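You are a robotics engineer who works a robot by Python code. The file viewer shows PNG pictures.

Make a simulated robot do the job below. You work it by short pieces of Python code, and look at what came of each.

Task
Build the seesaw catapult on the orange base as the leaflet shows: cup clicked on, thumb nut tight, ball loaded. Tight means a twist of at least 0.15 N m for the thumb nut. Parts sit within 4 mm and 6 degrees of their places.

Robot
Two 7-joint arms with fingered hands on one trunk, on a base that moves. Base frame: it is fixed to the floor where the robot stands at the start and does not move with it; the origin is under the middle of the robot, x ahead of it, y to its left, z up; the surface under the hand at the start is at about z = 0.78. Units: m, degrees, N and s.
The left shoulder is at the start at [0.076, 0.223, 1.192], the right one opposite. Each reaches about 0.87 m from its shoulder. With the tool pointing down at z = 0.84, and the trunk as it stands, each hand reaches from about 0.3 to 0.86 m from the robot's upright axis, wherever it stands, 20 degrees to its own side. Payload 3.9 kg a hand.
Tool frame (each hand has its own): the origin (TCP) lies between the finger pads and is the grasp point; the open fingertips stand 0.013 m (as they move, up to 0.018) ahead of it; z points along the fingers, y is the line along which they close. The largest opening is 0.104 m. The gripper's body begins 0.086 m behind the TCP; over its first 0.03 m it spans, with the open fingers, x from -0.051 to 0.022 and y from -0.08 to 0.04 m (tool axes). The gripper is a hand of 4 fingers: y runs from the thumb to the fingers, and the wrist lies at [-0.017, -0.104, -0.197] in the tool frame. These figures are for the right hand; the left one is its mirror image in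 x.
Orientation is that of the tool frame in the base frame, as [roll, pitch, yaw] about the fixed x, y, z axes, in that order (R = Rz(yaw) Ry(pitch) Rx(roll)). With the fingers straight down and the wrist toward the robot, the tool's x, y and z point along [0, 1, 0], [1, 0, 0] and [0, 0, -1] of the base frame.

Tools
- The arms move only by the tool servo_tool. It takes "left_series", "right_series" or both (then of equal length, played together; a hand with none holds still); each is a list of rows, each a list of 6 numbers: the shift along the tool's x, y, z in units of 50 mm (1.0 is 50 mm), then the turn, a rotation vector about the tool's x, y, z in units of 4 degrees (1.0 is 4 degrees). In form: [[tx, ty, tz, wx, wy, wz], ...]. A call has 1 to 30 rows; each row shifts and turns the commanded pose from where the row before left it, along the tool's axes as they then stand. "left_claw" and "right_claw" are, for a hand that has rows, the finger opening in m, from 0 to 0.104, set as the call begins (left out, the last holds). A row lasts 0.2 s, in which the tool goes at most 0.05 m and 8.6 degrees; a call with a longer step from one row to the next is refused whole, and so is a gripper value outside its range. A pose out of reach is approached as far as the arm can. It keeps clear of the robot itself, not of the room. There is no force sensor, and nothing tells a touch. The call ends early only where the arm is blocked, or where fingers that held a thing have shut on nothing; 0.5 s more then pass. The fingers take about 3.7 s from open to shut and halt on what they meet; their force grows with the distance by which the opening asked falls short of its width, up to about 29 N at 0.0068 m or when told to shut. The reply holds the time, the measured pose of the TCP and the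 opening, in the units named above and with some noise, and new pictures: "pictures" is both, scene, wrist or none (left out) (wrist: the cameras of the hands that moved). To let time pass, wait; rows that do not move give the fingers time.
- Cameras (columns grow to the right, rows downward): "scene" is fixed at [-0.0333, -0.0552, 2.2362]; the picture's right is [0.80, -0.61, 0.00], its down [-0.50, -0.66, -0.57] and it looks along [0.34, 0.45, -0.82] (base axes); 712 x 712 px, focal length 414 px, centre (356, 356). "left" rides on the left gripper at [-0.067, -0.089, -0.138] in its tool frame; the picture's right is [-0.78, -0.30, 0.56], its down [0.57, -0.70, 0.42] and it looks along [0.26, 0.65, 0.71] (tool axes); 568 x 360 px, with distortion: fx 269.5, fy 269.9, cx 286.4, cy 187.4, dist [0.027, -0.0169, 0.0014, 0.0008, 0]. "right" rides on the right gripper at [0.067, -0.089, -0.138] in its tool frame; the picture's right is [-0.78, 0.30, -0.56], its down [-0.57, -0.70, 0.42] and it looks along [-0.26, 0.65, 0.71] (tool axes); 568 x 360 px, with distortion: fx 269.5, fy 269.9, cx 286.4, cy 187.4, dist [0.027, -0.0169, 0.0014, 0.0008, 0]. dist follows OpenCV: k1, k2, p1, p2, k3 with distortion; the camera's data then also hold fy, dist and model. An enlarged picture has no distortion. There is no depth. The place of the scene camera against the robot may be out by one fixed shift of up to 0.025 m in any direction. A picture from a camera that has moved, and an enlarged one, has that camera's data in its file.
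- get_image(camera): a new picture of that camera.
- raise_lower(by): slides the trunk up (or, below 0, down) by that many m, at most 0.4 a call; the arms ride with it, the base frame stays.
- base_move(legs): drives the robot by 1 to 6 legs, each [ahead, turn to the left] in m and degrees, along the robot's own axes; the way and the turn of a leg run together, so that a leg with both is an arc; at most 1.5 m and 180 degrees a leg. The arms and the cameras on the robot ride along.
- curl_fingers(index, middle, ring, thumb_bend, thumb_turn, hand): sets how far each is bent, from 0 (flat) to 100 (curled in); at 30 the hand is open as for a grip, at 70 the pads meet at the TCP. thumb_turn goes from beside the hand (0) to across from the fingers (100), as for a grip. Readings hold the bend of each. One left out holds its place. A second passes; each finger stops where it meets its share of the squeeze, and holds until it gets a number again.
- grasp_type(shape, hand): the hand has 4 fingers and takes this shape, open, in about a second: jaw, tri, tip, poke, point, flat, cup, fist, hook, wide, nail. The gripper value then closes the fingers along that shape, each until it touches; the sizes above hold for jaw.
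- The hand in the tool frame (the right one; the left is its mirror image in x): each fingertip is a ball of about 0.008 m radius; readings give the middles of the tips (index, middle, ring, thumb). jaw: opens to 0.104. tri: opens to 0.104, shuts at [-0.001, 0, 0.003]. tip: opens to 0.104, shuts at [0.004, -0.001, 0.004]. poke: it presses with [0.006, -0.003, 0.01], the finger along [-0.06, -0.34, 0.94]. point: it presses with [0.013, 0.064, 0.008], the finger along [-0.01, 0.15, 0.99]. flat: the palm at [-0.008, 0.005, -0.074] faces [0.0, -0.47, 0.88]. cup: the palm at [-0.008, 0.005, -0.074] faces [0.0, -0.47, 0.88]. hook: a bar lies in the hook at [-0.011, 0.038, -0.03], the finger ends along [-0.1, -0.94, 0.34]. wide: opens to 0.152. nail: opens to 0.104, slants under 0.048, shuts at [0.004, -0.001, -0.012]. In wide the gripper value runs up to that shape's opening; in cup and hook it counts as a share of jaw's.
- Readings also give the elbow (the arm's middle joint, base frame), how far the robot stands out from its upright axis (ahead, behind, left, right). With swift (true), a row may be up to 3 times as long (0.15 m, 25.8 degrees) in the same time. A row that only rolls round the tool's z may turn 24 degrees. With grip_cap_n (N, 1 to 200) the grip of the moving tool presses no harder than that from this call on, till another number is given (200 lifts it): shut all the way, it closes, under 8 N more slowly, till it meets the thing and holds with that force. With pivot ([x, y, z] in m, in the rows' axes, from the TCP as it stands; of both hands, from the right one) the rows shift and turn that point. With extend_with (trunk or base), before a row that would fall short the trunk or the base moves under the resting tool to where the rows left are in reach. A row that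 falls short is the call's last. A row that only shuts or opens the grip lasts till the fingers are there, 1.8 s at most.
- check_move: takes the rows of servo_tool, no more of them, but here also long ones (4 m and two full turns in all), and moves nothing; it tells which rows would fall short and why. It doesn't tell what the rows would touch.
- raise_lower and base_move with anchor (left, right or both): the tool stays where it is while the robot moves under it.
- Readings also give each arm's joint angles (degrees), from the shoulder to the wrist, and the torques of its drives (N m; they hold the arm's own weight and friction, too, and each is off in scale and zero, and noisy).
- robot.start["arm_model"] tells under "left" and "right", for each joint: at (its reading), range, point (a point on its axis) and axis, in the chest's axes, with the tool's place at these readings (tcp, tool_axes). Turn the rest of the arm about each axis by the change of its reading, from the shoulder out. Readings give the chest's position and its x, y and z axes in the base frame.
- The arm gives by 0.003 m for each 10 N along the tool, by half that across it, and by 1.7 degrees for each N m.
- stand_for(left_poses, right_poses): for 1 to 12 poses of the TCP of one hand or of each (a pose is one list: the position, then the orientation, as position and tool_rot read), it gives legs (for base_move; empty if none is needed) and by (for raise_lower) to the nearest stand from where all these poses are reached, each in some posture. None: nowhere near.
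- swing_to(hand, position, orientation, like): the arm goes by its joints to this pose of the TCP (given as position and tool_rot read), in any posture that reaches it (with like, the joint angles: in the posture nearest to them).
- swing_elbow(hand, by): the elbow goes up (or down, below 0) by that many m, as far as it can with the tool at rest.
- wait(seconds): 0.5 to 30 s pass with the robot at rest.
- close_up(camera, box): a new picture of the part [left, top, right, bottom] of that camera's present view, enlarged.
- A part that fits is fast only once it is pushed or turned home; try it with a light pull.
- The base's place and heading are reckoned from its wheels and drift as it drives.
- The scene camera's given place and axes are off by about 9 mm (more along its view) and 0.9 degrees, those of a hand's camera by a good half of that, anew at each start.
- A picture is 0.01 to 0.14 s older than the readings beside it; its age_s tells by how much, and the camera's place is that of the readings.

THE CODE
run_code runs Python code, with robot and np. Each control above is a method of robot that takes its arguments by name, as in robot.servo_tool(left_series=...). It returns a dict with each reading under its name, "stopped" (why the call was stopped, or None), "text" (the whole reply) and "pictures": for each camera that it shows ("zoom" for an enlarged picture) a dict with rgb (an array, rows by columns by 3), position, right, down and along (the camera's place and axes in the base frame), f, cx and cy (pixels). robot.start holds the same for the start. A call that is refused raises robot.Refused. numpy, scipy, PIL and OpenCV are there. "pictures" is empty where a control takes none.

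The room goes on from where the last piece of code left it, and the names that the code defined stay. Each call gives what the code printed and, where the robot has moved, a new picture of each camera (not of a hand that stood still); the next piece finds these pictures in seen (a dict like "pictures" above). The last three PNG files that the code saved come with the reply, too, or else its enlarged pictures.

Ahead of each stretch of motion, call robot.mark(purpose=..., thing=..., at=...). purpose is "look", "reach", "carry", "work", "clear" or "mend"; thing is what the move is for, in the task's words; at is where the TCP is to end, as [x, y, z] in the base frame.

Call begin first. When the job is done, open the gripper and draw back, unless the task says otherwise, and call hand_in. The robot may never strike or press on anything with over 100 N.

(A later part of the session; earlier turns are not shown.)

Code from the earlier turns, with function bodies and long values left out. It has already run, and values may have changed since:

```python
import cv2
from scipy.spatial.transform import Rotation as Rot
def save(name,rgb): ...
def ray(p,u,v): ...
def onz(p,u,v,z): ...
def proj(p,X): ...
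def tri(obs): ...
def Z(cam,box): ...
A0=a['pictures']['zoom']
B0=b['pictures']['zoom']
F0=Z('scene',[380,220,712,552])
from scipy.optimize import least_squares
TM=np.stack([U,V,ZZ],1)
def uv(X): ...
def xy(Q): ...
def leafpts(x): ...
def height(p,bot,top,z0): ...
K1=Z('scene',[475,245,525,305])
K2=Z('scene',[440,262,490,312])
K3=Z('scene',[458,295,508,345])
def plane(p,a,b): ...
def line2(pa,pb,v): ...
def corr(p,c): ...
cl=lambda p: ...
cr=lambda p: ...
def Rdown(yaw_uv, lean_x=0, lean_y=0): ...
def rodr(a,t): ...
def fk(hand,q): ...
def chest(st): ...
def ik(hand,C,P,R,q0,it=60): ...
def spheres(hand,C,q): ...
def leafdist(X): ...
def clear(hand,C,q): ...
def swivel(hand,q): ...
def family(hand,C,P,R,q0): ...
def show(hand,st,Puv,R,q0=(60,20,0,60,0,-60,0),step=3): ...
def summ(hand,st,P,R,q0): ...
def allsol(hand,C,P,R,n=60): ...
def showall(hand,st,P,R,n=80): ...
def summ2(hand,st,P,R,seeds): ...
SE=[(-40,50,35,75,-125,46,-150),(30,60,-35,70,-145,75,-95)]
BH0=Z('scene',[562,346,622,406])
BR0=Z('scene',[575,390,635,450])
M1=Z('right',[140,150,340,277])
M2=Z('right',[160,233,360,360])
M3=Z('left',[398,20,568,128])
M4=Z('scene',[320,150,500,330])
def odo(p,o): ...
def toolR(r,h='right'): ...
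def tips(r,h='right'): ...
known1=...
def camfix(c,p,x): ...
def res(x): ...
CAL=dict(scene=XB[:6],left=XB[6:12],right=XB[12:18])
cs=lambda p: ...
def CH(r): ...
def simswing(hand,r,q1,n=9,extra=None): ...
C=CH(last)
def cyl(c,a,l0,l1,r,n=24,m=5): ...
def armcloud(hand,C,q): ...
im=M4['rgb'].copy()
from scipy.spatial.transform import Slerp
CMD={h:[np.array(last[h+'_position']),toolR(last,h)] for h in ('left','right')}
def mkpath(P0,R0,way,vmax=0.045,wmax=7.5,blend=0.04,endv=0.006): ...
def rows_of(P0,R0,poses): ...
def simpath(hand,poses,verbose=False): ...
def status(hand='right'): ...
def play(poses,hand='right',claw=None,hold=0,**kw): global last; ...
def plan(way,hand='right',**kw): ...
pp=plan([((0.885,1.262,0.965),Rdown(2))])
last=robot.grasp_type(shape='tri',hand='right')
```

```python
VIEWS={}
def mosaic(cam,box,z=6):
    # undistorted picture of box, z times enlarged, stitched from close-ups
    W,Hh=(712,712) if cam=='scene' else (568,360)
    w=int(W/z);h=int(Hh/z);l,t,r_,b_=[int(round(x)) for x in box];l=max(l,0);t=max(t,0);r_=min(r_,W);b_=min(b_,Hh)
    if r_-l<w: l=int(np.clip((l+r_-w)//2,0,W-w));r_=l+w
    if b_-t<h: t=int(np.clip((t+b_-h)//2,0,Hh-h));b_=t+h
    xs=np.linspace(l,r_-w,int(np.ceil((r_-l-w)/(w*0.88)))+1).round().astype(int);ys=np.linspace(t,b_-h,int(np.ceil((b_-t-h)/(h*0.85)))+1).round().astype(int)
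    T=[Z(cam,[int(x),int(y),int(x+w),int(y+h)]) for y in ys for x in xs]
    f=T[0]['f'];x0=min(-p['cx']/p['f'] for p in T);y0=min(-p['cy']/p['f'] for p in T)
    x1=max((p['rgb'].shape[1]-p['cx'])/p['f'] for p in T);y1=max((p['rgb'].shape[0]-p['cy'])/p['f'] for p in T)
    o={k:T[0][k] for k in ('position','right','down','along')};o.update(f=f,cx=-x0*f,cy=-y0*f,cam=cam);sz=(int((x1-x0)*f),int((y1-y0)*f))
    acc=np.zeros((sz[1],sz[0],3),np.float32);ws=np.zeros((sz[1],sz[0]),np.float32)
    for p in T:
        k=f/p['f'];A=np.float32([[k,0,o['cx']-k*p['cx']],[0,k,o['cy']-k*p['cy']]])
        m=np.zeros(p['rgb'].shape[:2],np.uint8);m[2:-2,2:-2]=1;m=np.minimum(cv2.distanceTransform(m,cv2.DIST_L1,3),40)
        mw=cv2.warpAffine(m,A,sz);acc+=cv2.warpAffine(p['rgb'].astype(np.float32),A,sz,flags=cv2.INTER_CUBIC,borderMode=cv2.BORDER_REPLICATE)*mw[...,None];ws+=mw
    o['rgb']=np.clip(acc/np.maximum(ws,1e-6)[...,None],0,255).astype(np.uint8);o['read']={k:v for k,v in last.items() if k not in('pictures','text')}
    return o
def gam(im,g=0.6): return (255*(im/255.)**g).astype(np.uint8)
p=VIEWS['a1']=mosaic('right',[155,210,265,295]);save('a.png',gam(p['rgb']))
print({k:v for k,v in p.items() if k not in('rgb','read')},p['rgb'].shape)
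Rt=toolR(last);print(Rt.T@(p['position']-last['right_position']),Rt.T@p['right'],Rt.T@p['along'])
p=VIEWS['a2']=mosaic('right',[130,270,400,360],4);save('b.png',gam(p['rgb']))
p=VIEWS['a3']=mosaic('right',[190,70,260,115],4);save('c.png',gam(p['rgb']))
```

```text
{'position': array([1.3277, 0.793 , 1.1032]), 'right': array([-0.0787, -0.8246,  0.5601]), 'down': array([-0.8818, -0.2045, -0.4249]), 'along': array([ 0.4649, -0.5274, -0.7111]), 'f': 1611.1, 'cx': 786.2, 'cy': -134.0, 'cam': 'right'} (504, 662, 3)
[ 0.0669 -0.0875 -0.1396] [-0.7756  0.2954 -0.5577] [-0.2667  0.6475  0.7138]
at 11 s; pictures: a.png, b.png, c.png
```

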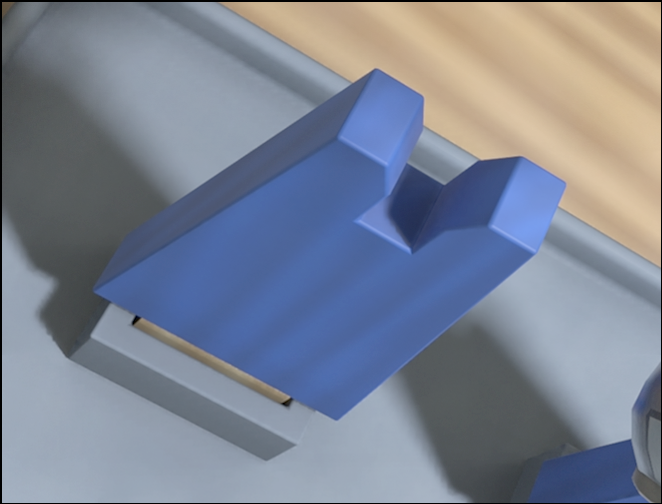

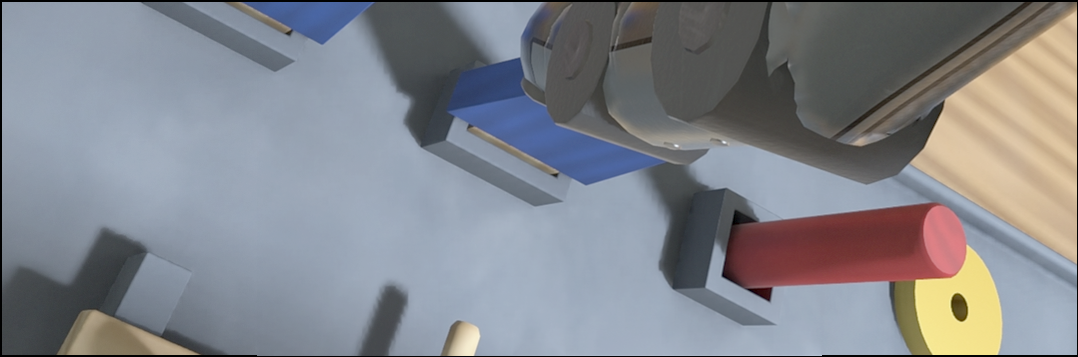

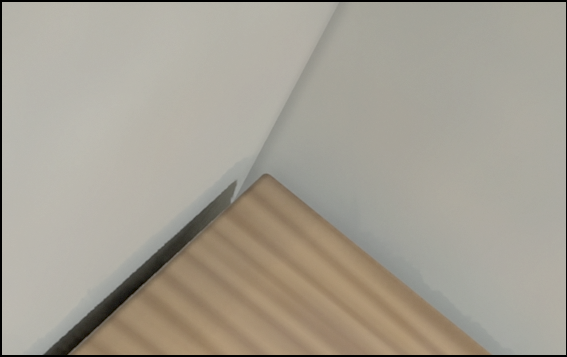

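```python
from scipy.ndimage import map_coordinates,gaussian_filter1d
def orth(R): u_,_,vt=np.linalg.svd(R);return u_@vt
MOUNT={'right':(np.array([0.067,-0.089,-0.138]),orth(np.array([[-0.7756,0.2963,-0.5573],[-0.5728,-0.7011,0.4246],[-0.265,0.6485,0.7136]]).T)),
       'left':(np.array([-0.067,-0.089,-0.138]),orth(np.array([[-0.7756,-0.2963,0.5573],[0.5728,-0.7011,0.4246],[0.265,0.6485,0.7136]]).T))}
def camR(p): return orth(np.stack([p['right'],p['down'],p['along']],1))
def tool_of(p,h=None):
    t,R=MOUNT[h or p['cam']];Rt=camR(p)@R.T;return np.array(p['position'])-Rt@t,Rt
def now(h='right'): return tool_of(robot.get_image(camera=h)['pictures'][h],h)
P,R=now();print(uv(P),1000*uv(P-CMD['right'][0]),np.degrees(Rot.from_matrix(CMD['right'][1].T@R).as_rotvec()), uv(tool_of(VIEWS['a1'])[0]))
# ---- fitting framework, all in the table frame
PAR={};PRI={}
def setp(k,v,sig,mean=None): PAR[k]=np.array(v,float);PRI[k]=(np.array(v if mean is None else mean,float),np.broadcast_to(np.array(sig,float),np.shape(v)).copy())
setp('right',CAL['right'],[.003]*3+[.005]*3,np.zeros(6));setp('left',CAL['left'],[.003]*3+[.005]*3,np.zeros(6))
q=cs(A0);Rn=camR(A0);setp('scene',np.r_[Rn.T@(q['position']-A0['position']),Rot.from_matrix(Rn.T@camR(q)).as_rotvec()],[.008]*3+[.005]*3)
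for n,p in dict(A0=A0,B0=B0,K1=K1,K2=K2,K3=K3,F0=F0,BH0=BH0,BR0=BR0,M4=M4).items(): p['cam']='scene';VIEWS[n]=p
for n,p in dict(M1=M1,M2=M2).items(): p['cam']='right';VIEWS[n]=p
M3['cam']='left';VIEWS['M3']=M3
def rv(w):
    t=np.linalg.norm(w);return np.eye(3) if t<1e-12 else rodr(w/t,t)
def campose(vn,Pm):
    p=VIEWS[vn]
    if 'Rt' not in p: p['Rt']=TM.T@camR(p);p['ot']=uv(p['position'])
    c=Pm[p['cam']];return p['ot']+p['Rt']@c[:3],p['Rt']@rv(c[3:6])
def pj(vn,X,Pm=None):
    o,R=campose(vn,Pm or PAR);c=(np.atleast_2d(X)-o)@R;p=VIEWS[vn];return c[:,:2]/c[:,2:]*p['f']+(p['cx'],p['cy'])
def bp(vn,px,z):
    o,R=campose(vn,PAR);p=VIEWS[vn];d=R@np.array([(px[0]-p['cx'])/p['f'],(px[1]-p['cy'])/p['f'],1]);return o+d*(z-o[2])/d[2]
def toolT(vn): 
    p=VIEWS[vn]
    if 'T' not in p: P,R=tool_of(p);p['T']=(uv(P),TM.T@R)
    return p['T']
FL=np.array([[0,1,0],[1,0,0],[0,0,-1.]])  # held frame: like the table frame when the tool is down at yaw 0
def place(pk,X,Pm,vn=None):
    c=Pm[pk];Y=np.atleast_2d(X)@rv(c[3:6]).T+c[:3]
    if pk.startswith('h_'): t,R=toolT(vn);Y=Y@(R@FL).T+t
    return Y
OBS={}
def addpts(name,vn,fun,keys,px,sig=1.5): OBS[name]=dict(v=vn,fun=fun,keys=keys,px=np.array(px,float),n=None,sig=sig)
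def solve(names,fixed=(),quiet=False):
    O=[OBS[n] for n in names];keys=sorted({k for o in O for k in list(o['keys'])+[VIEWS[o['v']]['cam']]}-set(fixed))
    idx=np.r_[0,np.cumsum([len(PAR[k]) for k in keys])];mu=np.concatenate([PRI[k][0] for k in keys]);sg=np.concatenate([PRI[k][1] for k in keys])
    def un(x):
        Pm=dict(PAR)
        for i,k in enumerate(keys): Pm[k]=x[idx[i]:idx[i+1]]
        return Pm
    def raw(o,Pm):
        d=pj(o['v'],o['fun'](Pm),Pm)-o['px'];return d.ravel() if o['n'] is None else (d*o['n']).sum(1)
    def f(x):
        Pm=un(x);out=[]
        for o in O:
            d=raw(o,Pm);c=o.get('c',4.0);out.append(np.sign(d)*c*np.sqrt(np.log1p((d/c)**2))/o['sig'])
        return np.concatenate(out+[(x-mu)/sg])
    r=least_squares(f,np.concatenate([PAR[k] for k in keys]),x_scale=np.minimum(sg,0.003),max_nfev=40);PAR.update({k:v.copy() for k,v in un(r.x).items()})
    sd=np.sqrt(np.diag(np.linalg.inv(r.jac.T@r.jac)))
    if not quiet:
        for i,k in enumerate(keys):
            if not k.startswith('p_'): print(' ',k,PAR[k],'+-',np.round(1000*sd[idx[i]:idx[i+1]],1))
        print('  med res',{n:round(float(np.median(abs(raw(o,PAR)))),2) for n,o in zip(names,O)})
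def seg(a,b,step=0.0012,trim=0.0008):
    a=np.array(a,float);b=np.array(b,float);return a,b
def upverts(sh):
    H,wb,wt,t,wf,wn,df,dn,tw,tt,tl=sh;D={}
    for f_,x in (('f',-t),('b',t)):
        for s_,g in (('l',1),('r',-1)):
            D['B'+f_+s_]=(x,g*wb,0);D['T'+f_+s_]=(x,g*wt,H);D['I'+f_+s_]=(x,g*wf,H);D['F'+f_+s_]=(x,g*wn,H-df);D['N'+f_+s_]=(x,g*wn,H-dn)
            D['U'+f_+s_]=(np.sign(x)*tt,g*tw,0);D['E'+f_+s_]=(np.sign(x)*tt,g*tw,-tl)
    return D
setp('s_up',[.1,.025,.016,.006,.008,.005,.006,.02,.015,.006,.018],[.003,.0005,.001,.0005,.002,.002,.003,.004,.001,.001,.005])
def verts(name,vn,vf,sk,pk,D,sig=1.5):
    ks=list(D);addpts(name,vn,lambda Pm:place(pk,np.array([vf(Pm[sk])[k] for k in ks]),Pm,vn),[sk,pk],[D[k] for k in ks],sig)
def point(k,obs,z=0.8,sig=1.5):
    if 'p_'+k not in PAR: setp('p_'+k,bp(obs[0][0],obs[0][1:],z),1.0)
    for vn,a_,b_ in obs: addpts('p_%s_%s'%(k,vn),vn,lambda Pm:Pm['p_'+k],['p_'+k],[(a_,b_)],sig)
setp('up1',[0.893,1.289,0.803,0,0,0.04],[.02,.02,.02,.002,.002,.1]);setp('up2',[0.8976,1.1977,0.803,0,0,0.04],[.02,.02,.02,.002,.002,.1])
verts('up1_a1','a1',upverts,'s_up','up1',dict(Tbl=(376,68),Tfl=(338,137),Ifl=(388,166),Ibl=(424,97),Ibr=(522,156),Ifr=(488,225),Tfr=(536,253),Tbr=(566,184),Nfl=(354,220),Nfr=(413,253),Bfl=(94,291),Bfr=(336,420),Bbl=(127,235)))
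verts('up1_K1','K1',upverts,'s_up','up1',dict(Tfl=(261,80),Tbl=(290,77),Tfr=(293,138),Tbr=(320,134),Bfl=(186,256),Bfr=(229,339),Bbr=(256,335)),2)
verts('up2_K1','K1',upverts,'s_up','up2',dict(Tfl=(354,239),Tbl=(383,235),Tfr=(387,298),Tbr=(415,294),Bfl=(273,415),Bfr=(318,499),Bbr=(346,496)),2)
verts('up2_a2','a2',upverts,'s_up','up2',dict(Bfl=(447,109),Bfr=(587,184),Bbl=(461,73)))
point('post',[('K1',465,478),('M2',508,330),('a2',943,241)],0.875)
point('w3',[('B0',567,457.5),('a2',959,307)])
point('stud',[('K1',71,277),('M1',396,285),('M2',341,51)],0.85)
point('nut',[('K2',190,148),('M1',243.5,216)]);point('cup',[('K2',223,362),('M2',134,137)]);point('w1',[('K2',410,556),('M2',174,306)])
point('tFL',[('F0',78,95),('M1',27,28),('M3',199,280)],0.78,2.5);point('tBL',[('F0',332,67),('a3',266,172)],0.78,2.5)
point('hold',[('K1',338,627),('a2',675,287)]);point('hold2',[('K1',371,685),('a2',741,324)]);point('sup',[('K2',533,185),('a2',191,272)])
for i,(p,u_,v_,Xi) in enumerate(known1): addpts('k_%d'%i,'M4',(lambda Xi:lambda Pm:uv(Xi))(Xi),[],[(u_,v_)],3)
solve(list(OBS))
print({k:v for k,v in PAR.items() if k.startswith('p_')})
```

```text
[0.8847 1.2635 0.9656] [-0.269   1.4665  0.619 ] [-0.1545 -0.1523 -0.0045] [0.8847 1.2635 0.9656]
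  left [ 0.0004 -0.0003 -0.0004  0.0006  0.0009 -0.0001] +- [2.7 2.6 2.9 4.6 4.5 4.7]
  right [-0.0029  0.0027 -0.0038  0.0035 -0.0044  0.0095] +- [1.8 1.4 2.  2.6 3.1 2.9]
  s_up [0.1001 0.0246 0.0159 0.0057 0.0081 0.0049 0.006  0.0202 0.015  0.006
 0.018 ] +- [0.6 0.2 0.1 0.1 0.1 0.2 3.  0.4 1.  1.  5. ]
  scene [ 0.0115  0.005   0.0185 -0.0046  0.01   -0.0012] +- [4.7 5.3 5.3 2.8 2.5 2.9]
  up1 [ 0.8921  1.2871  0.8024 -0.0012  0.0009  0.0537] +- [1.  0.9 2.9 1.8 1.8 5.4]
  up2 [ 0.897   1.1968  0.8026 -0.0004 -0.0002  0.0463] +- [0.8 0.8 2.8 2.  1.9 9.6]
  med res {'up1_a1': 0.41, 'up1_K1': 1.07, 'up2_K1': 0.79, 'up2_a2': 1.05, 'p_post_K1': 0.24, 'p_post_M2': 0.38, 'p_post_a2': 0.12, 'p_w3_B0': 0.16, 'p_w3_a2': 0.09, 'p_stud_K1': 0.29, 'p_stud_M1': 0.67, 'p_stud_M2': 0.29, 'p_nut_K2': 0.01, 'p_nut_M1': 0.03, 'p_cup_K2': 0.08, 'p_cup_M2': 0.18, 'p_w1_K2': 0.07, 'p_w1_M2': 0.12, 'p_tFL_F0': 1.14, 'p_tFL_M1': 0.26, 'p_tFL_M3': 0.15, 'p_tBL_F0': 1.81, 'p_tBL_a3': 0.28, 'p_hold_K1': 0.05, 'p_hold_a2': 0.05, 'p_hold2_K1': 1.78, 'p_hold2_a2': 1.3, 'p_sup_K2': 0.08, 'p_sup_a2': 0.06, 'k_0': 2.86, 'k_1': 1.85, 'k_2': 2.98, 'k_3': 4.43}
{'p_post': array([0.9015, 1.1068, 0.8802]), 'p_w3': array([0.9276, 1.0091, 0.7938]), 'p_stud': array([0.8024, 1.2526, 0.8583]), 'p_nut': array([0.7192, 1.2984, 0.8007]), 'p_cup': array([0.6995, 1.1984, 0.8041]), 'p_w1': array([0.7393, 1.1166, 0.7931]), 'p_tFL': array([0.5652, 1.4056, 0.7707]), 'p_tBL': array([1.1902, 1.4075, 0.7668]), 'p_hold': array([0.8863, 1.121 , 0.7851]), 'p_hold2': array([0.8881, 1.0916, 0.7833]), 'p_sup': array([0.8279, 1.2629, 0.8017])}
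at 11 s; pictures: none, as the robot has not moved
```

```python
def sync(h='right'): CMD[h]=list(now(h))
def status(hand='right'):
    r=last;P,R=now(hand);q=np.array(r[hand+'_joint angles'])
    print('t',r['time'],'stop',r['stopped'],'uv',uv(P),'dev mm',np.round(1000*uv(P-CMD[hand][0]),1),'deg',np.round(np.degrees(Rot.from_matrix(CMD[hand][1].T@R).as_rotvec()),2),'open',r[hand+'_opening'])
    print('  q',q,'sw %.0f'%swivel(hand,q),'chest z',r['chest position'][2],'clear',np.round(clear(hand,CH(r),q),3),'%.3f'%leafdist(armcloud(hand,CH(r),q)).min(),'tq',r[hand+'_joint torques'])
    print('  tips',r[hand+'_fingertips'])
sync()
pp=plan([((0.8921,1.2875,0.935),Rdown(3)),((0.8921,1.2875,0.894),Rdown(3))],blend=0.015,vmax=0.025);simpath('right',pp)
print(robot.check_move(right_series=rows_of(*CMD['right'],pp))['text'])
play(pp,claw=0.03);status()
p=VIEWS['b1']=mosaic('right',[175,190,330,305]);save('a.png',gam(p['rgb']))
p=VIEWS['b2']=mosaic('right',[180,250,440,360],4);save('b.png',gam(p['rgb']))
```

```text
sim: n 5 min clear [0.138 0.252 0.038 0.143] err 0.0001 q [ 47.  36. -41.  54.  20. -80.  90.] sw 50
every row is in reach
right fingertips at the last pose, as now bent (base frame): [[1.425, 0.707, 0.888], [1.417, 0.689, 0.888], [1.377, 0.686, 0.946], [1.37, 0.723, 0.889]]
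t 12.8 stop None uv [0.8916 1.2856 0.891 ] dev mm [-0.5 -1.9 -3. ] deg [-0.16  0.2   0.14] open 0.0308
  q [ 47.4  36.5 -41.9  54.   20.2 -79.5  90.3] sw 51 chest z 1.2511 clear [0.156 0.252 0.04 ] 0.163 tq [19.51, 7.63, 4.77, 4.45, -1.43, 0.13, 0.19]
  tips [[0.0078, 0.0226, 0.0039], [-0.0115, 0.0235, 0.004], [-0.0298, -0.0067, -0.0538], [0.001, -0.024, 0.002]]
at 13 s; pictures: scene, right, a.png, b.png
```

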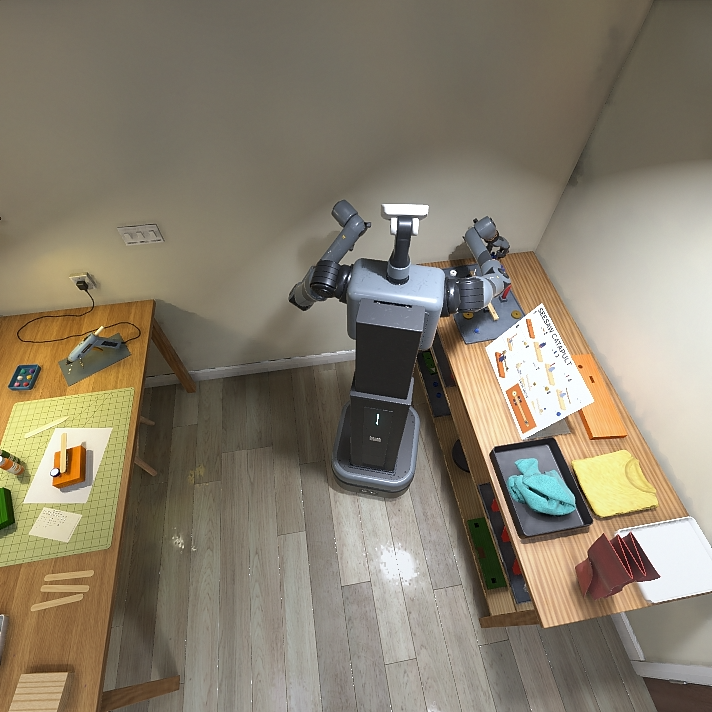

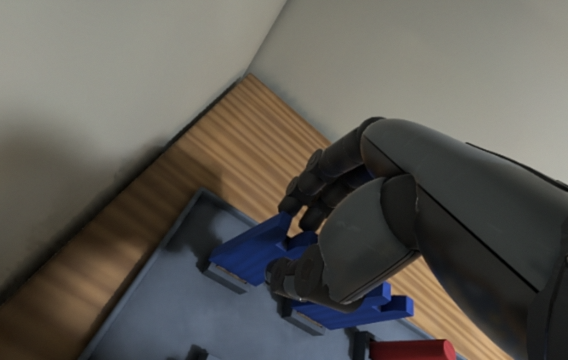

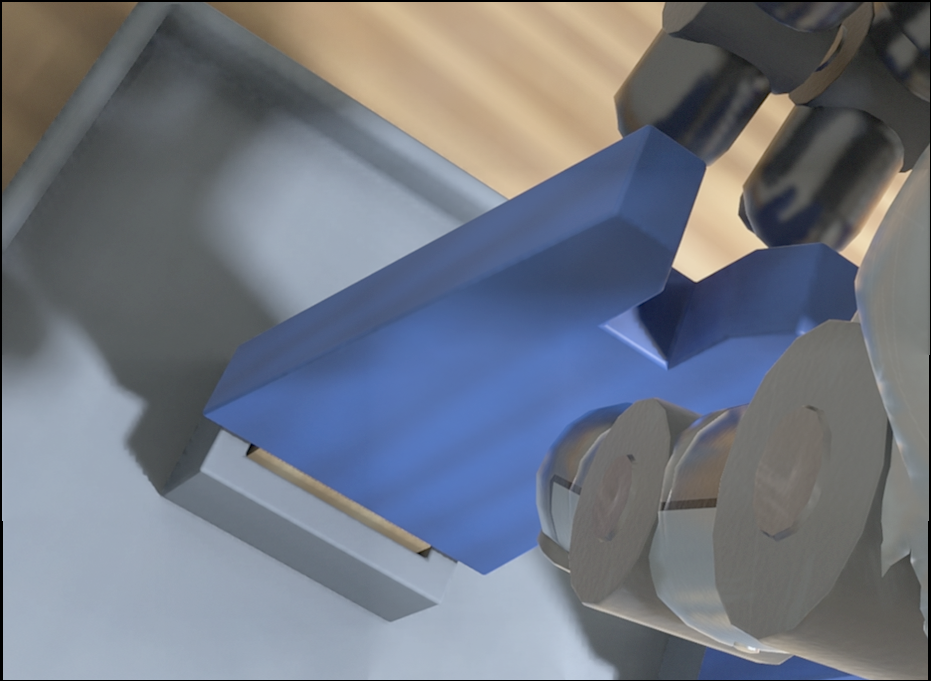

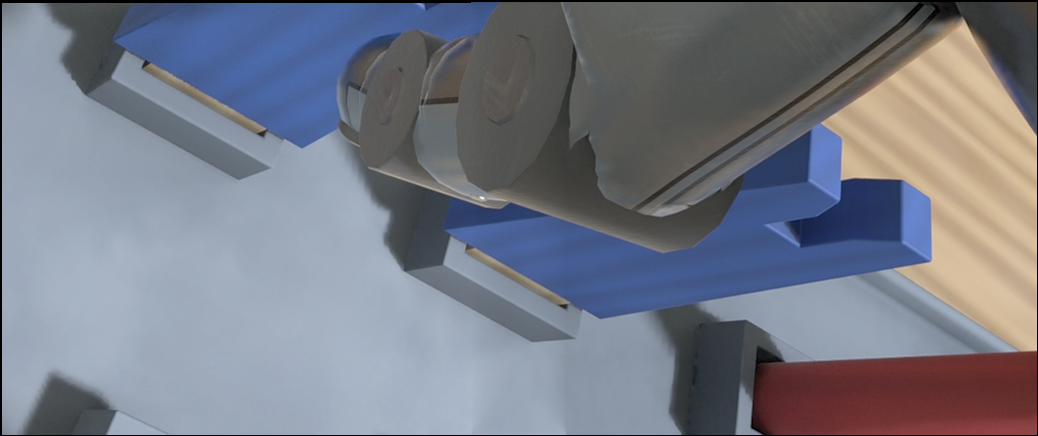

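```python
verts('up1_b1','b1',upverts,'s_up','up1',dict(Tbl=(649,124),Tfl=(615,216),Ifl=(675,257),Ibl=(707,164),Ibr=(822,243),Ifr=(801,334),Nfl=(600,325),Nfr=(669,368),Bfl=(203,413),Bfr=(485,575),Bbl=(239,346),Ffl=(663,290)))
verts('up2_b2','b2',upverts,'s_up','up2',dict(Bfl=(444,230),Bfr=(600,319),Tfl=(806,181),Ifl=(840,202),Ibl=(841,140),Ibr=(902,180),Ifr=(901,242),Tbr=(931,198),Tfr=(932,261),Nfr=(802,248),Nfl=(765,225)))
def campose(vn,Pm):
    p=VIEWS[vn]
    if 'Rt' not in p: p['Rt']=TM.T@camR(p);p['ot']=uv(p['position'])
    c=Pm[p['cam']];o,R=p['ot']+p['Rt']@c[:3],p['Rt']@rv(c[3:6])
    k=vkey(vn)
    if k: e=Pm[k];o=o+e[:3];R=rv(e[3:])@R
    return o,R
VS=[0.0007]*3+[0.0015]*3
def vkey(vn):
    p=VIEWS[vn]
    if p['cam']=='scene': return None
    if 'vk' not in p:
        p['vk']='v_%s%s'%(p['cam'][0],p['read']['time'] if 'read' in p else 'M')
        if p['vk'] not in PAR: setp(p['vk'],np.zeros(6),VS)
    return p['vk']
def place(pk,X,Pm,vn=None):
    c=Pm[pk];Y=np.atleast_2d(X)@rv(c[3:6]).T+c[:3]
    if pk.startswith('h_'):
        vn=VIEWS[vn].get('hand',vn);t,R=toolT(vn);Y=Y@(R@FL).T+t
        e=Pm[vkey(vn)];o=uv(VIEWS[vn]['position']);Y=(Y-o)@rv(e[3:]).T+o+e[:3]
    return Y
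def solve(names,fixed=(),quiet=False,only=None,showk=None):
    O=[OBS[n] for n in names];keys=sorted({k for o in O for k in list(o['keys'])+[VIEWS[o['v']]['cam'],vkey(o['v'])] if k}-set(fixed))
    if only is not None: keys=[k for k in keys if k in only]
    idx=np.r_[0,np.cumsum([len(PAR[k]) for k in keys])];mu=np.concatenate([PRI[k][0] for k in keys]);sg=np.concatenate([PRI[k][1] for k in keys])
    def raw(o,Pm):
        d=pj(o['v'],o['fun'](Pm),Pm)-o['px'];return d.ravel() if o['n'] is None else (d*o['n']).sum(1)
    for it in range(25):
        x=np.concatenate([PAR[k] for k in keys]);Hs=np.diag(1/sg**2);g=(x-mu)/sg**2
        for o in O:
            d=raw(o,PAR);c=o.get('c',3.0)*(1 if it>2 else 5);w=1/(1+(d/c)**2)/o['sig']**2;cols=[];J=[]
            for k in set(list(o['keys'])+[VIEWS[o['v']]['cam'],vkey(o['v'])]):
                if k not in keys: continue
                i=keys.index(k);Pm=dict(PAR)
                for j in range(len(PAR[k])):
                    v=PAR[k].copy();v[j]+=1e-6;Pm[k]=v;J.append((raw(o,Pm)-d)/1e-6);cols.append(idx[i]+j)
            if not cols: continue
            J=np.array(J);Hs[np.ix_(cols,cols)]+=(J*w)@J.T;g[cols]+=(J*w)@d
        dx=-np.linalg.solve(Hs,g)
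        for i,k in enumerate(keys): PAR[k]=PAR[k]+dx[idx[i]:idx[i+1]]
        if it>3 and abs(dx).max()<2e-5: break
    sd=np.sqrt(np.diag(np.linalg.inv(Hs)))
    if not quiet:
        for i,k in enumerate(keys):
            if (k in showk if showk is not None else not k.startswith('p_')): print(' ',k,PAR[k],'+-',np.round(1000*sd[idx[i]:idx[i+1]],1))
        print('  med res',{n:round(float(np.median(abs(raw(o,PAR)))),2) for i,(n,o) in enumerate(zip(names,O)) if i>=len(O)-8 or np.median(abs(raw(o,PAR)))>2})
for vn in VIEWS: vkey(vn)
solve(list(OBS))
for vn in ('a1','b1'): print(uv(VIEWS[vn]['read']['right_position']),toolT(vn)[0],toolT(vn)[0]+PAR[vkey(vn)][:3])
print(uv(tool_of(seen['right'],'right')[0]),uv(now()[0]))
for h in ('left',): print([robot.get_image(camera=h)['pictures'][h]['position'],M3['position']],last['left_position'])
```

```text
left [ 0.0002 -0.0004 -0.0002  0.0006  0.0005 -0.0003] +- [2.7 2.7 2.9 4.6 4.5 4.7]
  right [-0.0035  0.0016 -0.0037  0.0037 -0.0041  0.0097] +- [1.9 1.5 2.  2.5 2.9 2.8]
  s_up [0.0999 0.0248 0.016  0.0058 0.0081 0.0049 0.0071 0.0199 0.015  0.006
 0.018 ] +- [0.5 0.1 0.1 0.1 0.1 0.1 0.3 0.2 1.  1.  5. ]
  scene [ 0.0123  0.0065  0.017  -0.0043  0.0092 -0.0015] +- [4.7 5.1 5.4 2.7 2.5 2.9]
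  up1 [ 0.8927  1.2883  0.8007 -0.0005  0.0009  0.056 ] +- [1.3 1.3 2.8 1.7 1.6 4.6]
  up2 [ 0.8976  1.1978  0.8008 -0.0013  0.0006  0.0576] +- [1.2 1.3 2.7 1.8 1.7 6.2]
  v_lM [ 0.     -0.      0.      0.     -0.0001 -0.    ] +- [0.7 0.7 0.7 1.5 1.5 1.5]
  v_r11.5 [-0.0008  0.0001 -0.0008  0.0006 -0.0004  0.0004] +- [0.5 0.5 0.6 1.2 1.3 1.3]
  v_r12.8 [ 0.0008  0.0001  0.0008  0.0004 -0.0002 -0.0002] +- [0.5 0.5 0.6 1.3 1.3 1.3]
  v_rM [ 0.     -0.0002 -0.     -0.0003  0.     -0.0005] +- [0.7 0.7 0.7 1.4 1.4 1.4]
  med res {'p_sup_K2': 0.14, 'p_sup_a2': 0.11, 'k_0': 2.45, 'k_1': 1.29, 'k_2': 3.42, 'k_3': 5.04, 'up1_b1': 0.56, 'up2_b2': 0.6}
[0.8834 1.2638 0.964 ] [0.8847 1.2635 0.9656] [0.8839 1.2636 0.9648]
[0.8929 1.2868 0.8909] [0.8916 1.2856 0.891 ] [0.8924 1.2857 0.8918]
[0.8916 1.2856 0.891 ] [0.8916 1.2856 0.891 ]
[array([0.7798, 0.8951, 1.2388]), array([0.7772, 0.8942, 1.2407])] [0.8003, 1.0036, 1.1018]
at 13 s; pictures: none, as the robot has not moved
```

```python
def overlay(vn,Xs,g=0.6,col=(255,0,0),im=None,rad=1):
    im=gam(VIEWS[vn]['rgb'],g).copy() if im is None else im
    for q in pj(vn,Xs): cv2.circle(im,(int(round(q[0]*16)),int(round(q[1]*16))),rad*16,col,-1,cv2.LINE_AA,4)
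    return im
def sph_outline(vn,c,r,Pm=None,n=60):
    o,_=campose(vn,Pm or PAR);d=c-o;L=np.linalg.norm(d);d=d/L;e=np.cross(d,[0,0,1.]);e/=np.linalg.norm(e);f=np.cross(d,e);t=np.linspace(0,2*np.pi,n,endpoint=False)
    return c-d*r*r/L+r*np.sqrt(1-(r/L)**2)*(np.outer(np.cos(t),e)+np.outer(np.sin(t),f))
setp('h_0',np.zeros(6),1e-6)
T=place('h_0',np.array(last['right_fingertips'])@FL,PAR,'b1')
save('a.png',overlay('b1',np.vstack([sph_outline('b1',c,0.008) for c in T]+[T])))
```

```text
at 13 s; pictures: a.png
```

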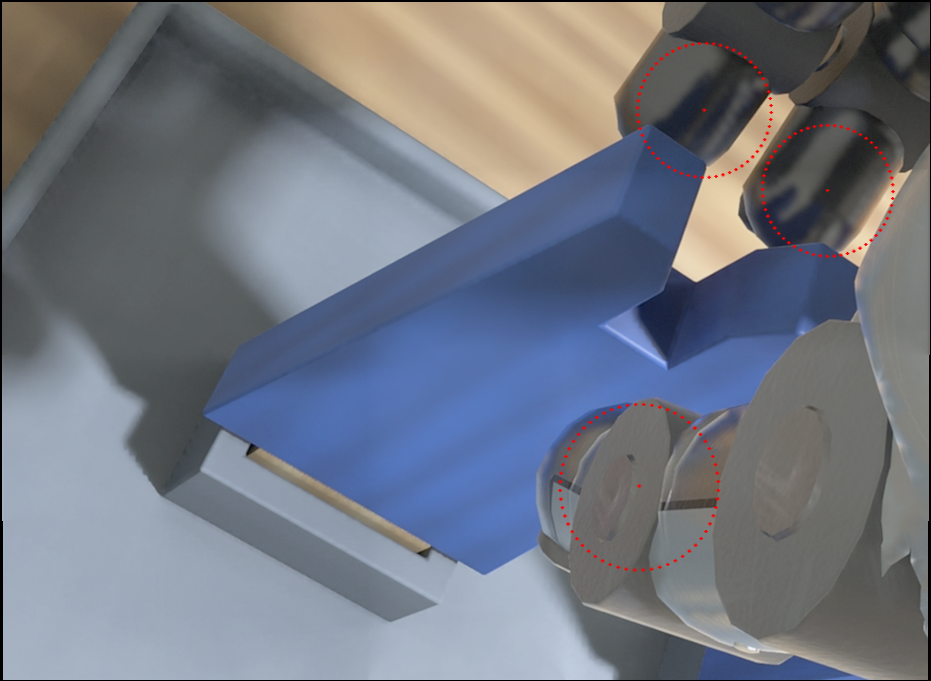

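```python
TT=np.array(last['right_fingertips'])[[0,1,3]]@FL
addpts('tips_b1','b1',(lambda TT:lambda Pm:place('h_0',TT,Pm,'b1'))(TT),[],[(688,112),(811,188),(620,485)],7);OBS['tips_b1']['c']=30
solve(list(OBS),showk=['right','up1'])
LOG=[]
def rel(d,h='right',R=None): return (uv(CMD[h][0])+np.array(d),CMD[h][1] if R is None else R)
play(plan([rel((0,0.0015,0))]),claw=0.0,hold=5,grip_cap_n=20);status()
p=VIEWS['c1']=mosaic('right',[175,190,330,305]);save('a.png',gam(p['rgb']))
```

```text
right [-0.0016  0.0014 -0.0046  0.0036 -0.0047  0.0099] +- [0.7 0.6 1.7 2.4 2.7 2.7]
  up1 [ 0.8926  1.2874  0.8029 -0.0003  0.0009  0.056 ] +- [1.1 0.8 1.7 1.6 1.6 4.6]
  med res {'p_hold2_K1': 2.03, 'p_sup_a2': 0.12, 'k_0': 3.07, 'k_1': 1.84, 'k_2': 2.73, 'k_3': 4.46, 'up1_b1': 0.58, 'up2_b2': 0.59, 'tips_b1': 1.12}
t 14.4 stop None uv [0.8925 1.2886 0.8933] dev mm [ 0.4 -0.4 -0.7] deg [-0.1   0.29  0.16] open 0.0055
  q [ 47.7  36.4 -41.9  53.7  20.2 -79.5  90.2] sw 51 chest z 1.2511 clear [0.158 0.251 0.039] 0.165 tq [18.89, 7.7, 4.67, 4.48, -1.35, 0.18, 0.2]
  tips [[0.0071, 0.0076, 0.0041], [-0.0116, 0.0068, 0.0041], [-0.029, -0.0071, -0.0551], [-0.0001, -0.0155, 0.0032]]
at 14 s; pictures: scene, right, a.png
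```

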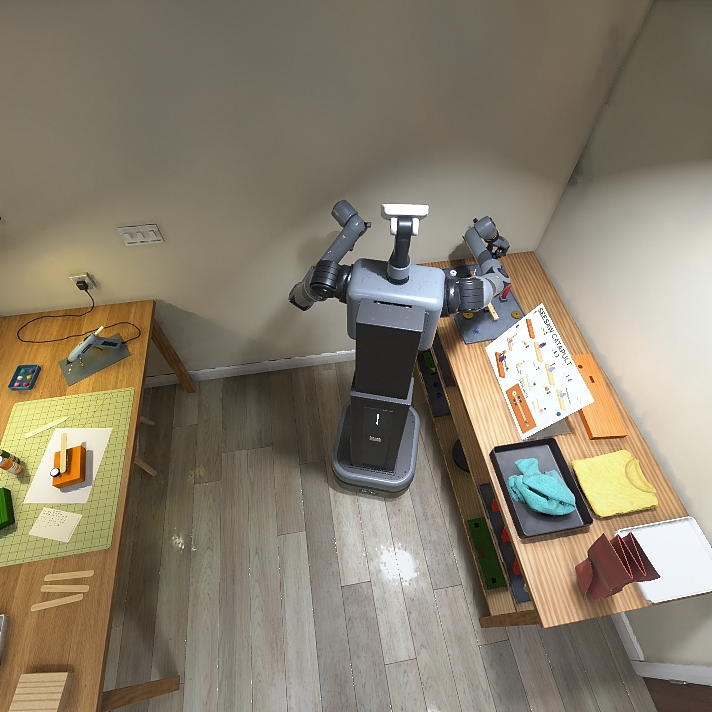

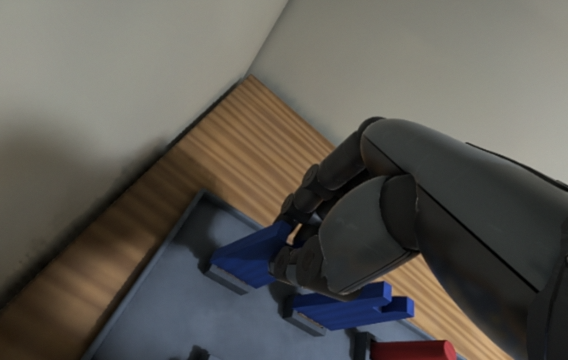

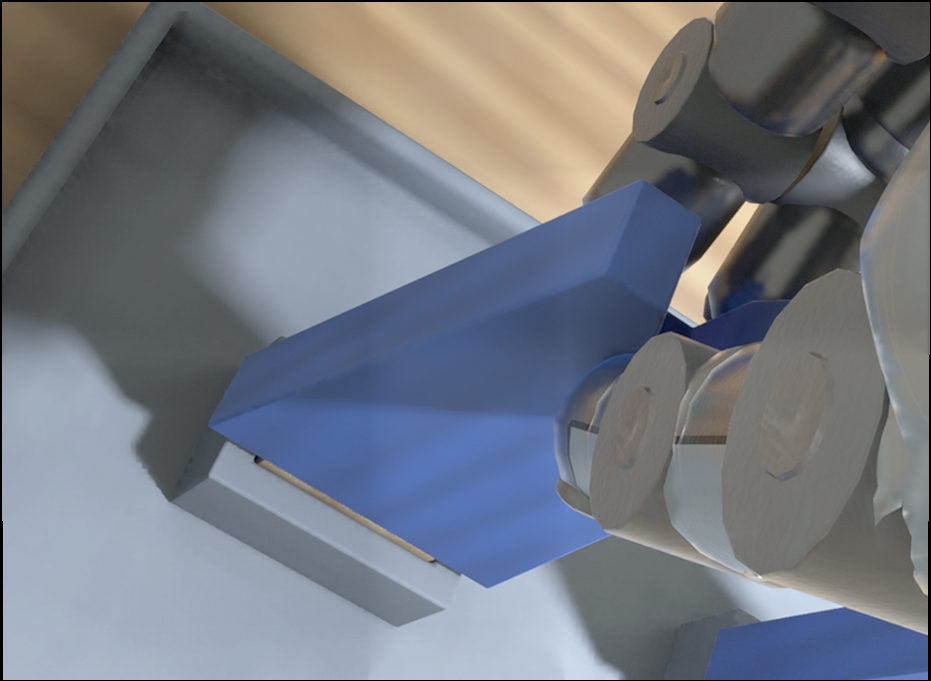

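```python
def held(k,v): setp(k,v,[.02]*3+[.2]*3)
held('h_c1',[0,0,-0.09,0,0,0])
verts('up1_c1','c1',upverts,'s_up','h_c1',dict(Tbl=(641,179),Tfl=(606,277),Ifl=(666,319),Ibl=(701,219),Bfl=(208,425),Bfr=(489,588),Bbl=(244,358)))
solve(['up1_c1'],only=['h_c1'])
robot.mark(purpose='carry',thing='first blue upright',at=list(xy([1.09,0.63,0.895])))
play(plan([rel((0,0,0.035))],vmax=0.012,endv=0.012))
z0=last['chest position'][2];last=robot.raise_lower(by=0.19);CMD['right'][0][2]+=0.19;CMD['left'][0][2]+=0.19;status()
p=VIEWS['d1']=mosaic('right',[175,190,330,305]);save('a.png',gam(p['rgb']))
p=VIEWS['d2']=mosaic('right',[110,270,440,360],3);save('b.png',gam(p['rgb']))
```

```text
h_c1 [-0.0016  0.     -0.0878 -0.0068 -0.054   0.0074] +- [0.4 0.3 1.  2.2 3.2 5.2]
  med res {'up1_c1': 1.08}
t 18.3 stop None uv [0.8925 1.2883 1.116 ] dev mm [ 0.4 -0.7 -3. ] deg [0.29 0.32 0.07] open 0.0045
  q [ 48.6  38.8 -40.4  58.   21.8 -83.7  88.7] sw 52 chest z 1.4418 clear [0.281 0.251 0.038] 0.287 tq [19.75, 8.32, 5.41, 5.23, -1.43, 0.01, 0.18]
  tips [[0.0065, 0.0081, 0.0027], [-0.0116, 0.0068, 0.0041], [-0.0293, -0.0044, -0.0652], [0.0, -0.0131, 0.0018]]
at 18 s; pictures: scene, right, left, a.png, b.png
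```

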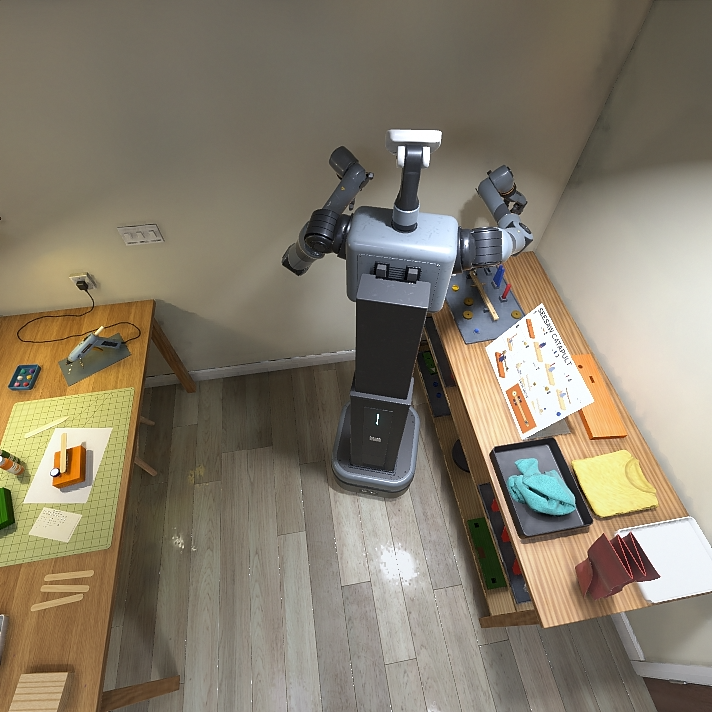

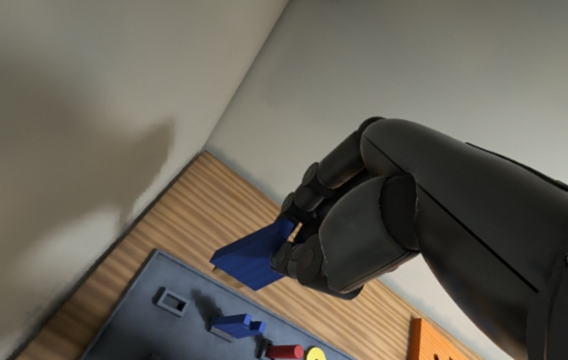

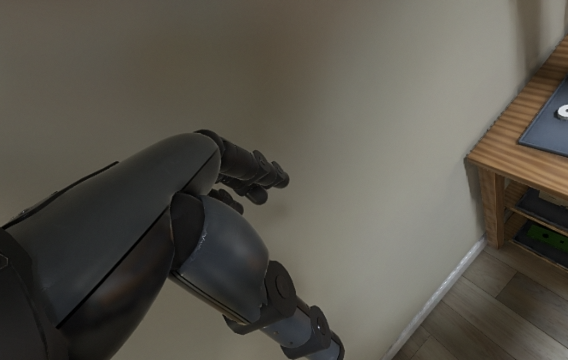

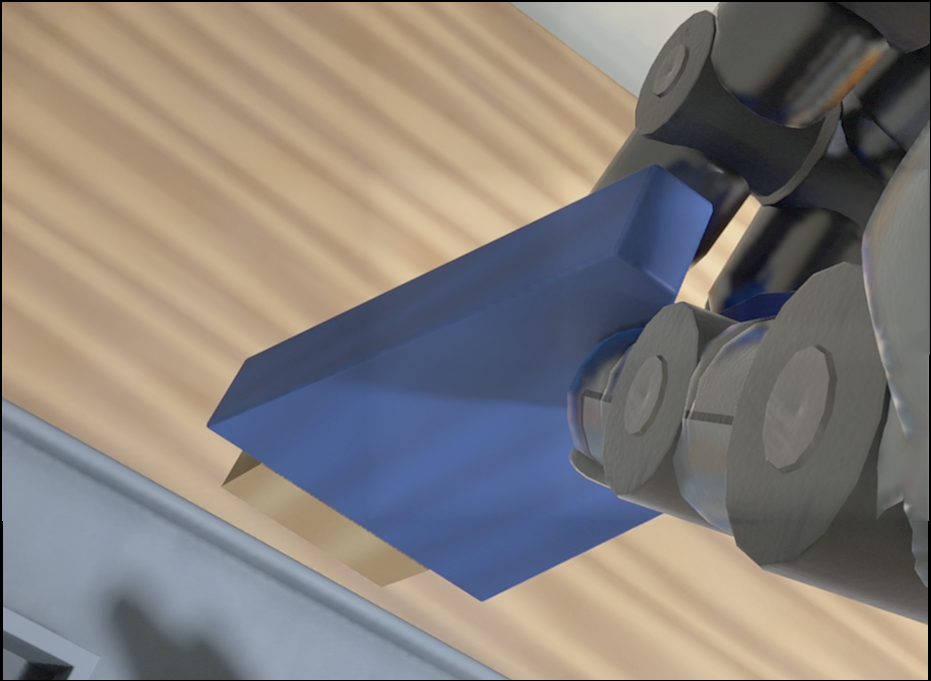

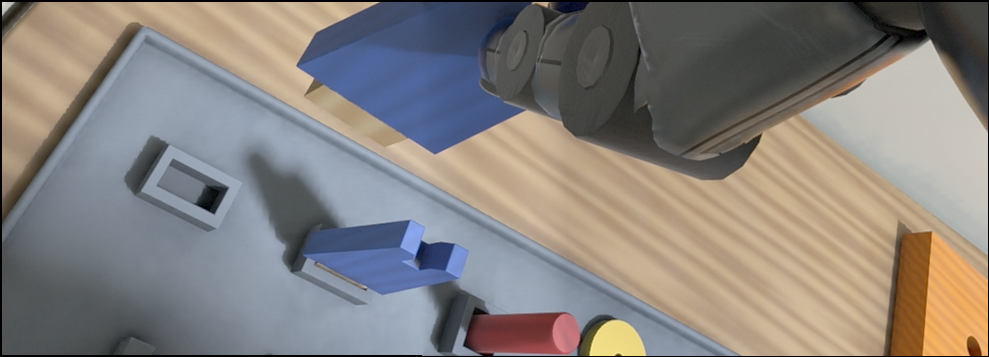

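```python
held('h_d1',PAR['h_c1'])
verts('up1_d1','d1',upverts,'s_up','h_d1',dict(Tbl=(655,163),Tfl=(616,256),Ibl=(714,204),Bfl=(206,426),Bfr=(482,602),Bbl=(246,360),Efl=(221,486),Efr=(381,587)))
verts('up2_d2','d2',upverts,'s_up','up2',dict(Tbl=(411,219),Tfr=(460,278),Tbr=(469,250),Bfl=(301,253),Bfr=(381,295)))
point('post',[('d2',566,333)]);point('w3',[('d2',617,356)],sig=3)
solve(list(OBS),showk=['right','up2','h_d1','s_up','p_post'])
pp=plan([((0.99,0.92,1.10),Rdown(-3)),((1.065,0.68,1.02),Rdown(-5.7))],blend=0.08);simpath('right',pp,True)
print(robot.check_move(right_series=rows_of(*CMD['right'],pp))['text'])
simpath('right',pp+mkpath(*pp[-1],[(xy([1.091,0.631,0.95]),Rdown(-5.7,3)),(xy([1.091,0.631,0.894]),Rdown(-5.7,3))]))
```

```text
h_d1 [-0.0029 -0.     -0.0877 -0.0031 -0.0217 -0.0388] +- [1.  0.8 1.9 2.9 4.5 5.8]
  p_post [0.9021 1.107  0.8807] +- [0.9 0.9 1.5]
  right [-0.0017  0.0014 -0.0045  0.0037 -0.004   0.0093] +- [0.7 0.6 1.6 2.3 2.6 2.6]
  s_up [0.0997 0.0247 0.0159 0.0058 0.0081 0.0049 0.007  0.0198 0.015  0.0059
 0.0174] +- [0.5 0.1 0.1 0.  0.1 0.1 0.3 0.2 0.2 0.3 0.9]
  up2 [ 0.8975  1.1972  0.8029 -0.0011  0.0006  0.056 ] +- [0.9 0.8 1.6 1.7 1.6 5.9]
  med res {'p_hold2_K1': 2.03, 'k_0': 3.07, 'k_2': 2.71, 'k_3': 4.45, 'up1_b1': 0.55, 'up2_b2': 0.62, 'tips_b1': 1.07, 'up1_c1': 1.08, 'up1_d1': 0.52, 'up2_d2': 0.51, 'p_post_d2': 0.26, 'p_w3_d2': 3.41}
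[0.897 1.272 1.118] [ 46.  41. -39.  63.  21. -85.  89.] 53 [0.269 0.248 0.053 0.276]
[0.906 1.237 1.116] [ 39.  46. -36.  72.  22. -87.  90.] 56 [0.25  0.239 0.087 0.257]
[0.917 1.195 1.114] [ 32.  51. -32.  81.  22. -88.  91.] 59 [0.237 0.228 0.128 0.244]
[0.929 1.152 1.112] [ 24.  56. -28.  88.  24. -88.  91.] 62 [0.231 0.216 0.17  0.238]
[0.94  1.109 1.11 ] [ 16.  61. -24.  94.  25. -87.  92.] 66 [0.229 0.205 0.212 0.237]
[0.951 1.066 1.108] [  7.  65. -18.  99.  27. -84.  93.] 71 [0.194 0.194 0.254 0.24 ]
[0.963 1.023 1.105] [ -3.  69. -12. 103.  28. -81.  93.] 75 [0.163 0.183 0.295 0.228]
[0.974 0.98  1.103] [-13.  72.  -5. 106.  30. -77.  94.] 80 [0.137 0.171 0.337 0.205]
[0.986 0.938 1.097] [-24.  72.   2. 107.  30. -73.  93.] 84 [0.118 0.16  0.378 0.186]
[0.998 0.896 1.089] [-32.  71.   7. 107.  30. -68.  92.] 86 [0.108 0.148 0.419 0.171]
[1.01  0.855 1.078] [-39.  69.  12. 105.  29. -63.  89.] 88 [0.109 0.135 0.459 0.156]
[1.023 0.815 1.065] [-43.  67.  14. 102.  29. -58.  87.] 90 [0.113 0.123 0.499 0.142]
[1.036 0.774 1.051] [-46.  65.  16.  99.  29. -52.  84.] 92 [0.119 0.11  0.539 0.128]
[1.048 0.734 1.038] [-48.  64.  16.  94.  30. -47.  82.] 94 [0.106 0.098 0.578 0.116]
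[1.058 0.703 1.028] [-49.  63.  16.  90.  31. -43.  79.] 95 [0.096 0.088 0.608 0.108]
[1.063 0.685 1.022] [-49.  63.  16.  87.  33. -40.  78.] 96 [0.091 0.083 0.626 0.103]
[1.065 0.68  1.02 ] [-49.  63.  16.  87.  33. -39.  77.] 97 [0.09  0.081 0.631 0.101]
sim: n 17 min clear [0.09  0.081 0.053 0.101] err 0.0001 q [-49.  63.  16.  87.  33. -39.  77.] sw 97
every row is in reach
right fingertips at the last pose, as now bent (base frame): [[1.27, 0.094, 1.014], [1.259, 0.08, 1.013], [1.24, 0.07, 1.082], [1.249, 0.1, 1.015]]
sim: n 23 min clear [0.029 0.052 0.053 0.04 ] err 0.0003 q [-22.  58.  -6.  48.  47. -22.  57.] sw 93
at 18 s; pictures: scene
```

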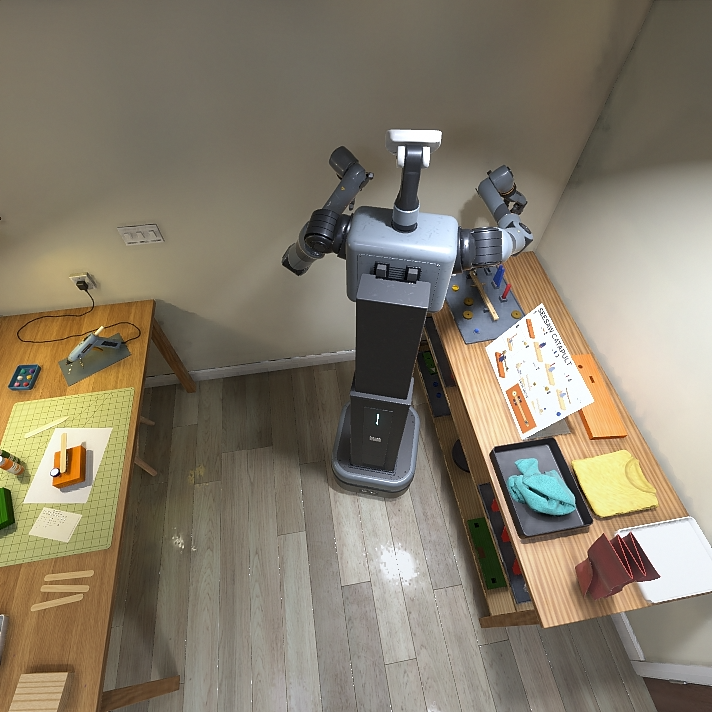

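```python
pp=plan([((0.99,0.92,1.09),Rdown(-1)),((1.075,0.655,1.0),Rdown(-3.5,1.2))],blend=0.08)
play(pp);status()
p=VIEWS['e1']=mosaic('right',[175,200,345,355]);save('a.png',gam(p['rgb']))
p=VIEWS['e2']=mosaic('right',[90,180,500,360],2.5);save('b.png',gam(p['rgb']))
p=VIEWS['e3']=mosaic('scene',[540,290,670,410]);save('c.png',gam(p['rgb'],0.8))
```

```text
t 22.4 stop None uv [1.0757 0.6538 0.9927] dev mm [ 0.7 -1.2 -7.3] deg [-0.04  0.16 -0.13] open 0.0047
  q [-45.7  62.4  12.   78.1  38.2 -32.4  69. ] sw 98 chest z 1.4417 clear [0.074 0.068 0.662] 0.086 tq [-0.41, 12.47, 7.27, 0.49, -0.86, 0.35, 0.19]
  tips [[0.0065, 0.0081, 0.0027], [-0.0116, 0.0068, 0.0041], [-0.0293, -0.0044, -0.0652], [0.0014, -0.0137, 0.0033]]
at 22 s; pictures: scene, right, a.png, b.png, c.png
```

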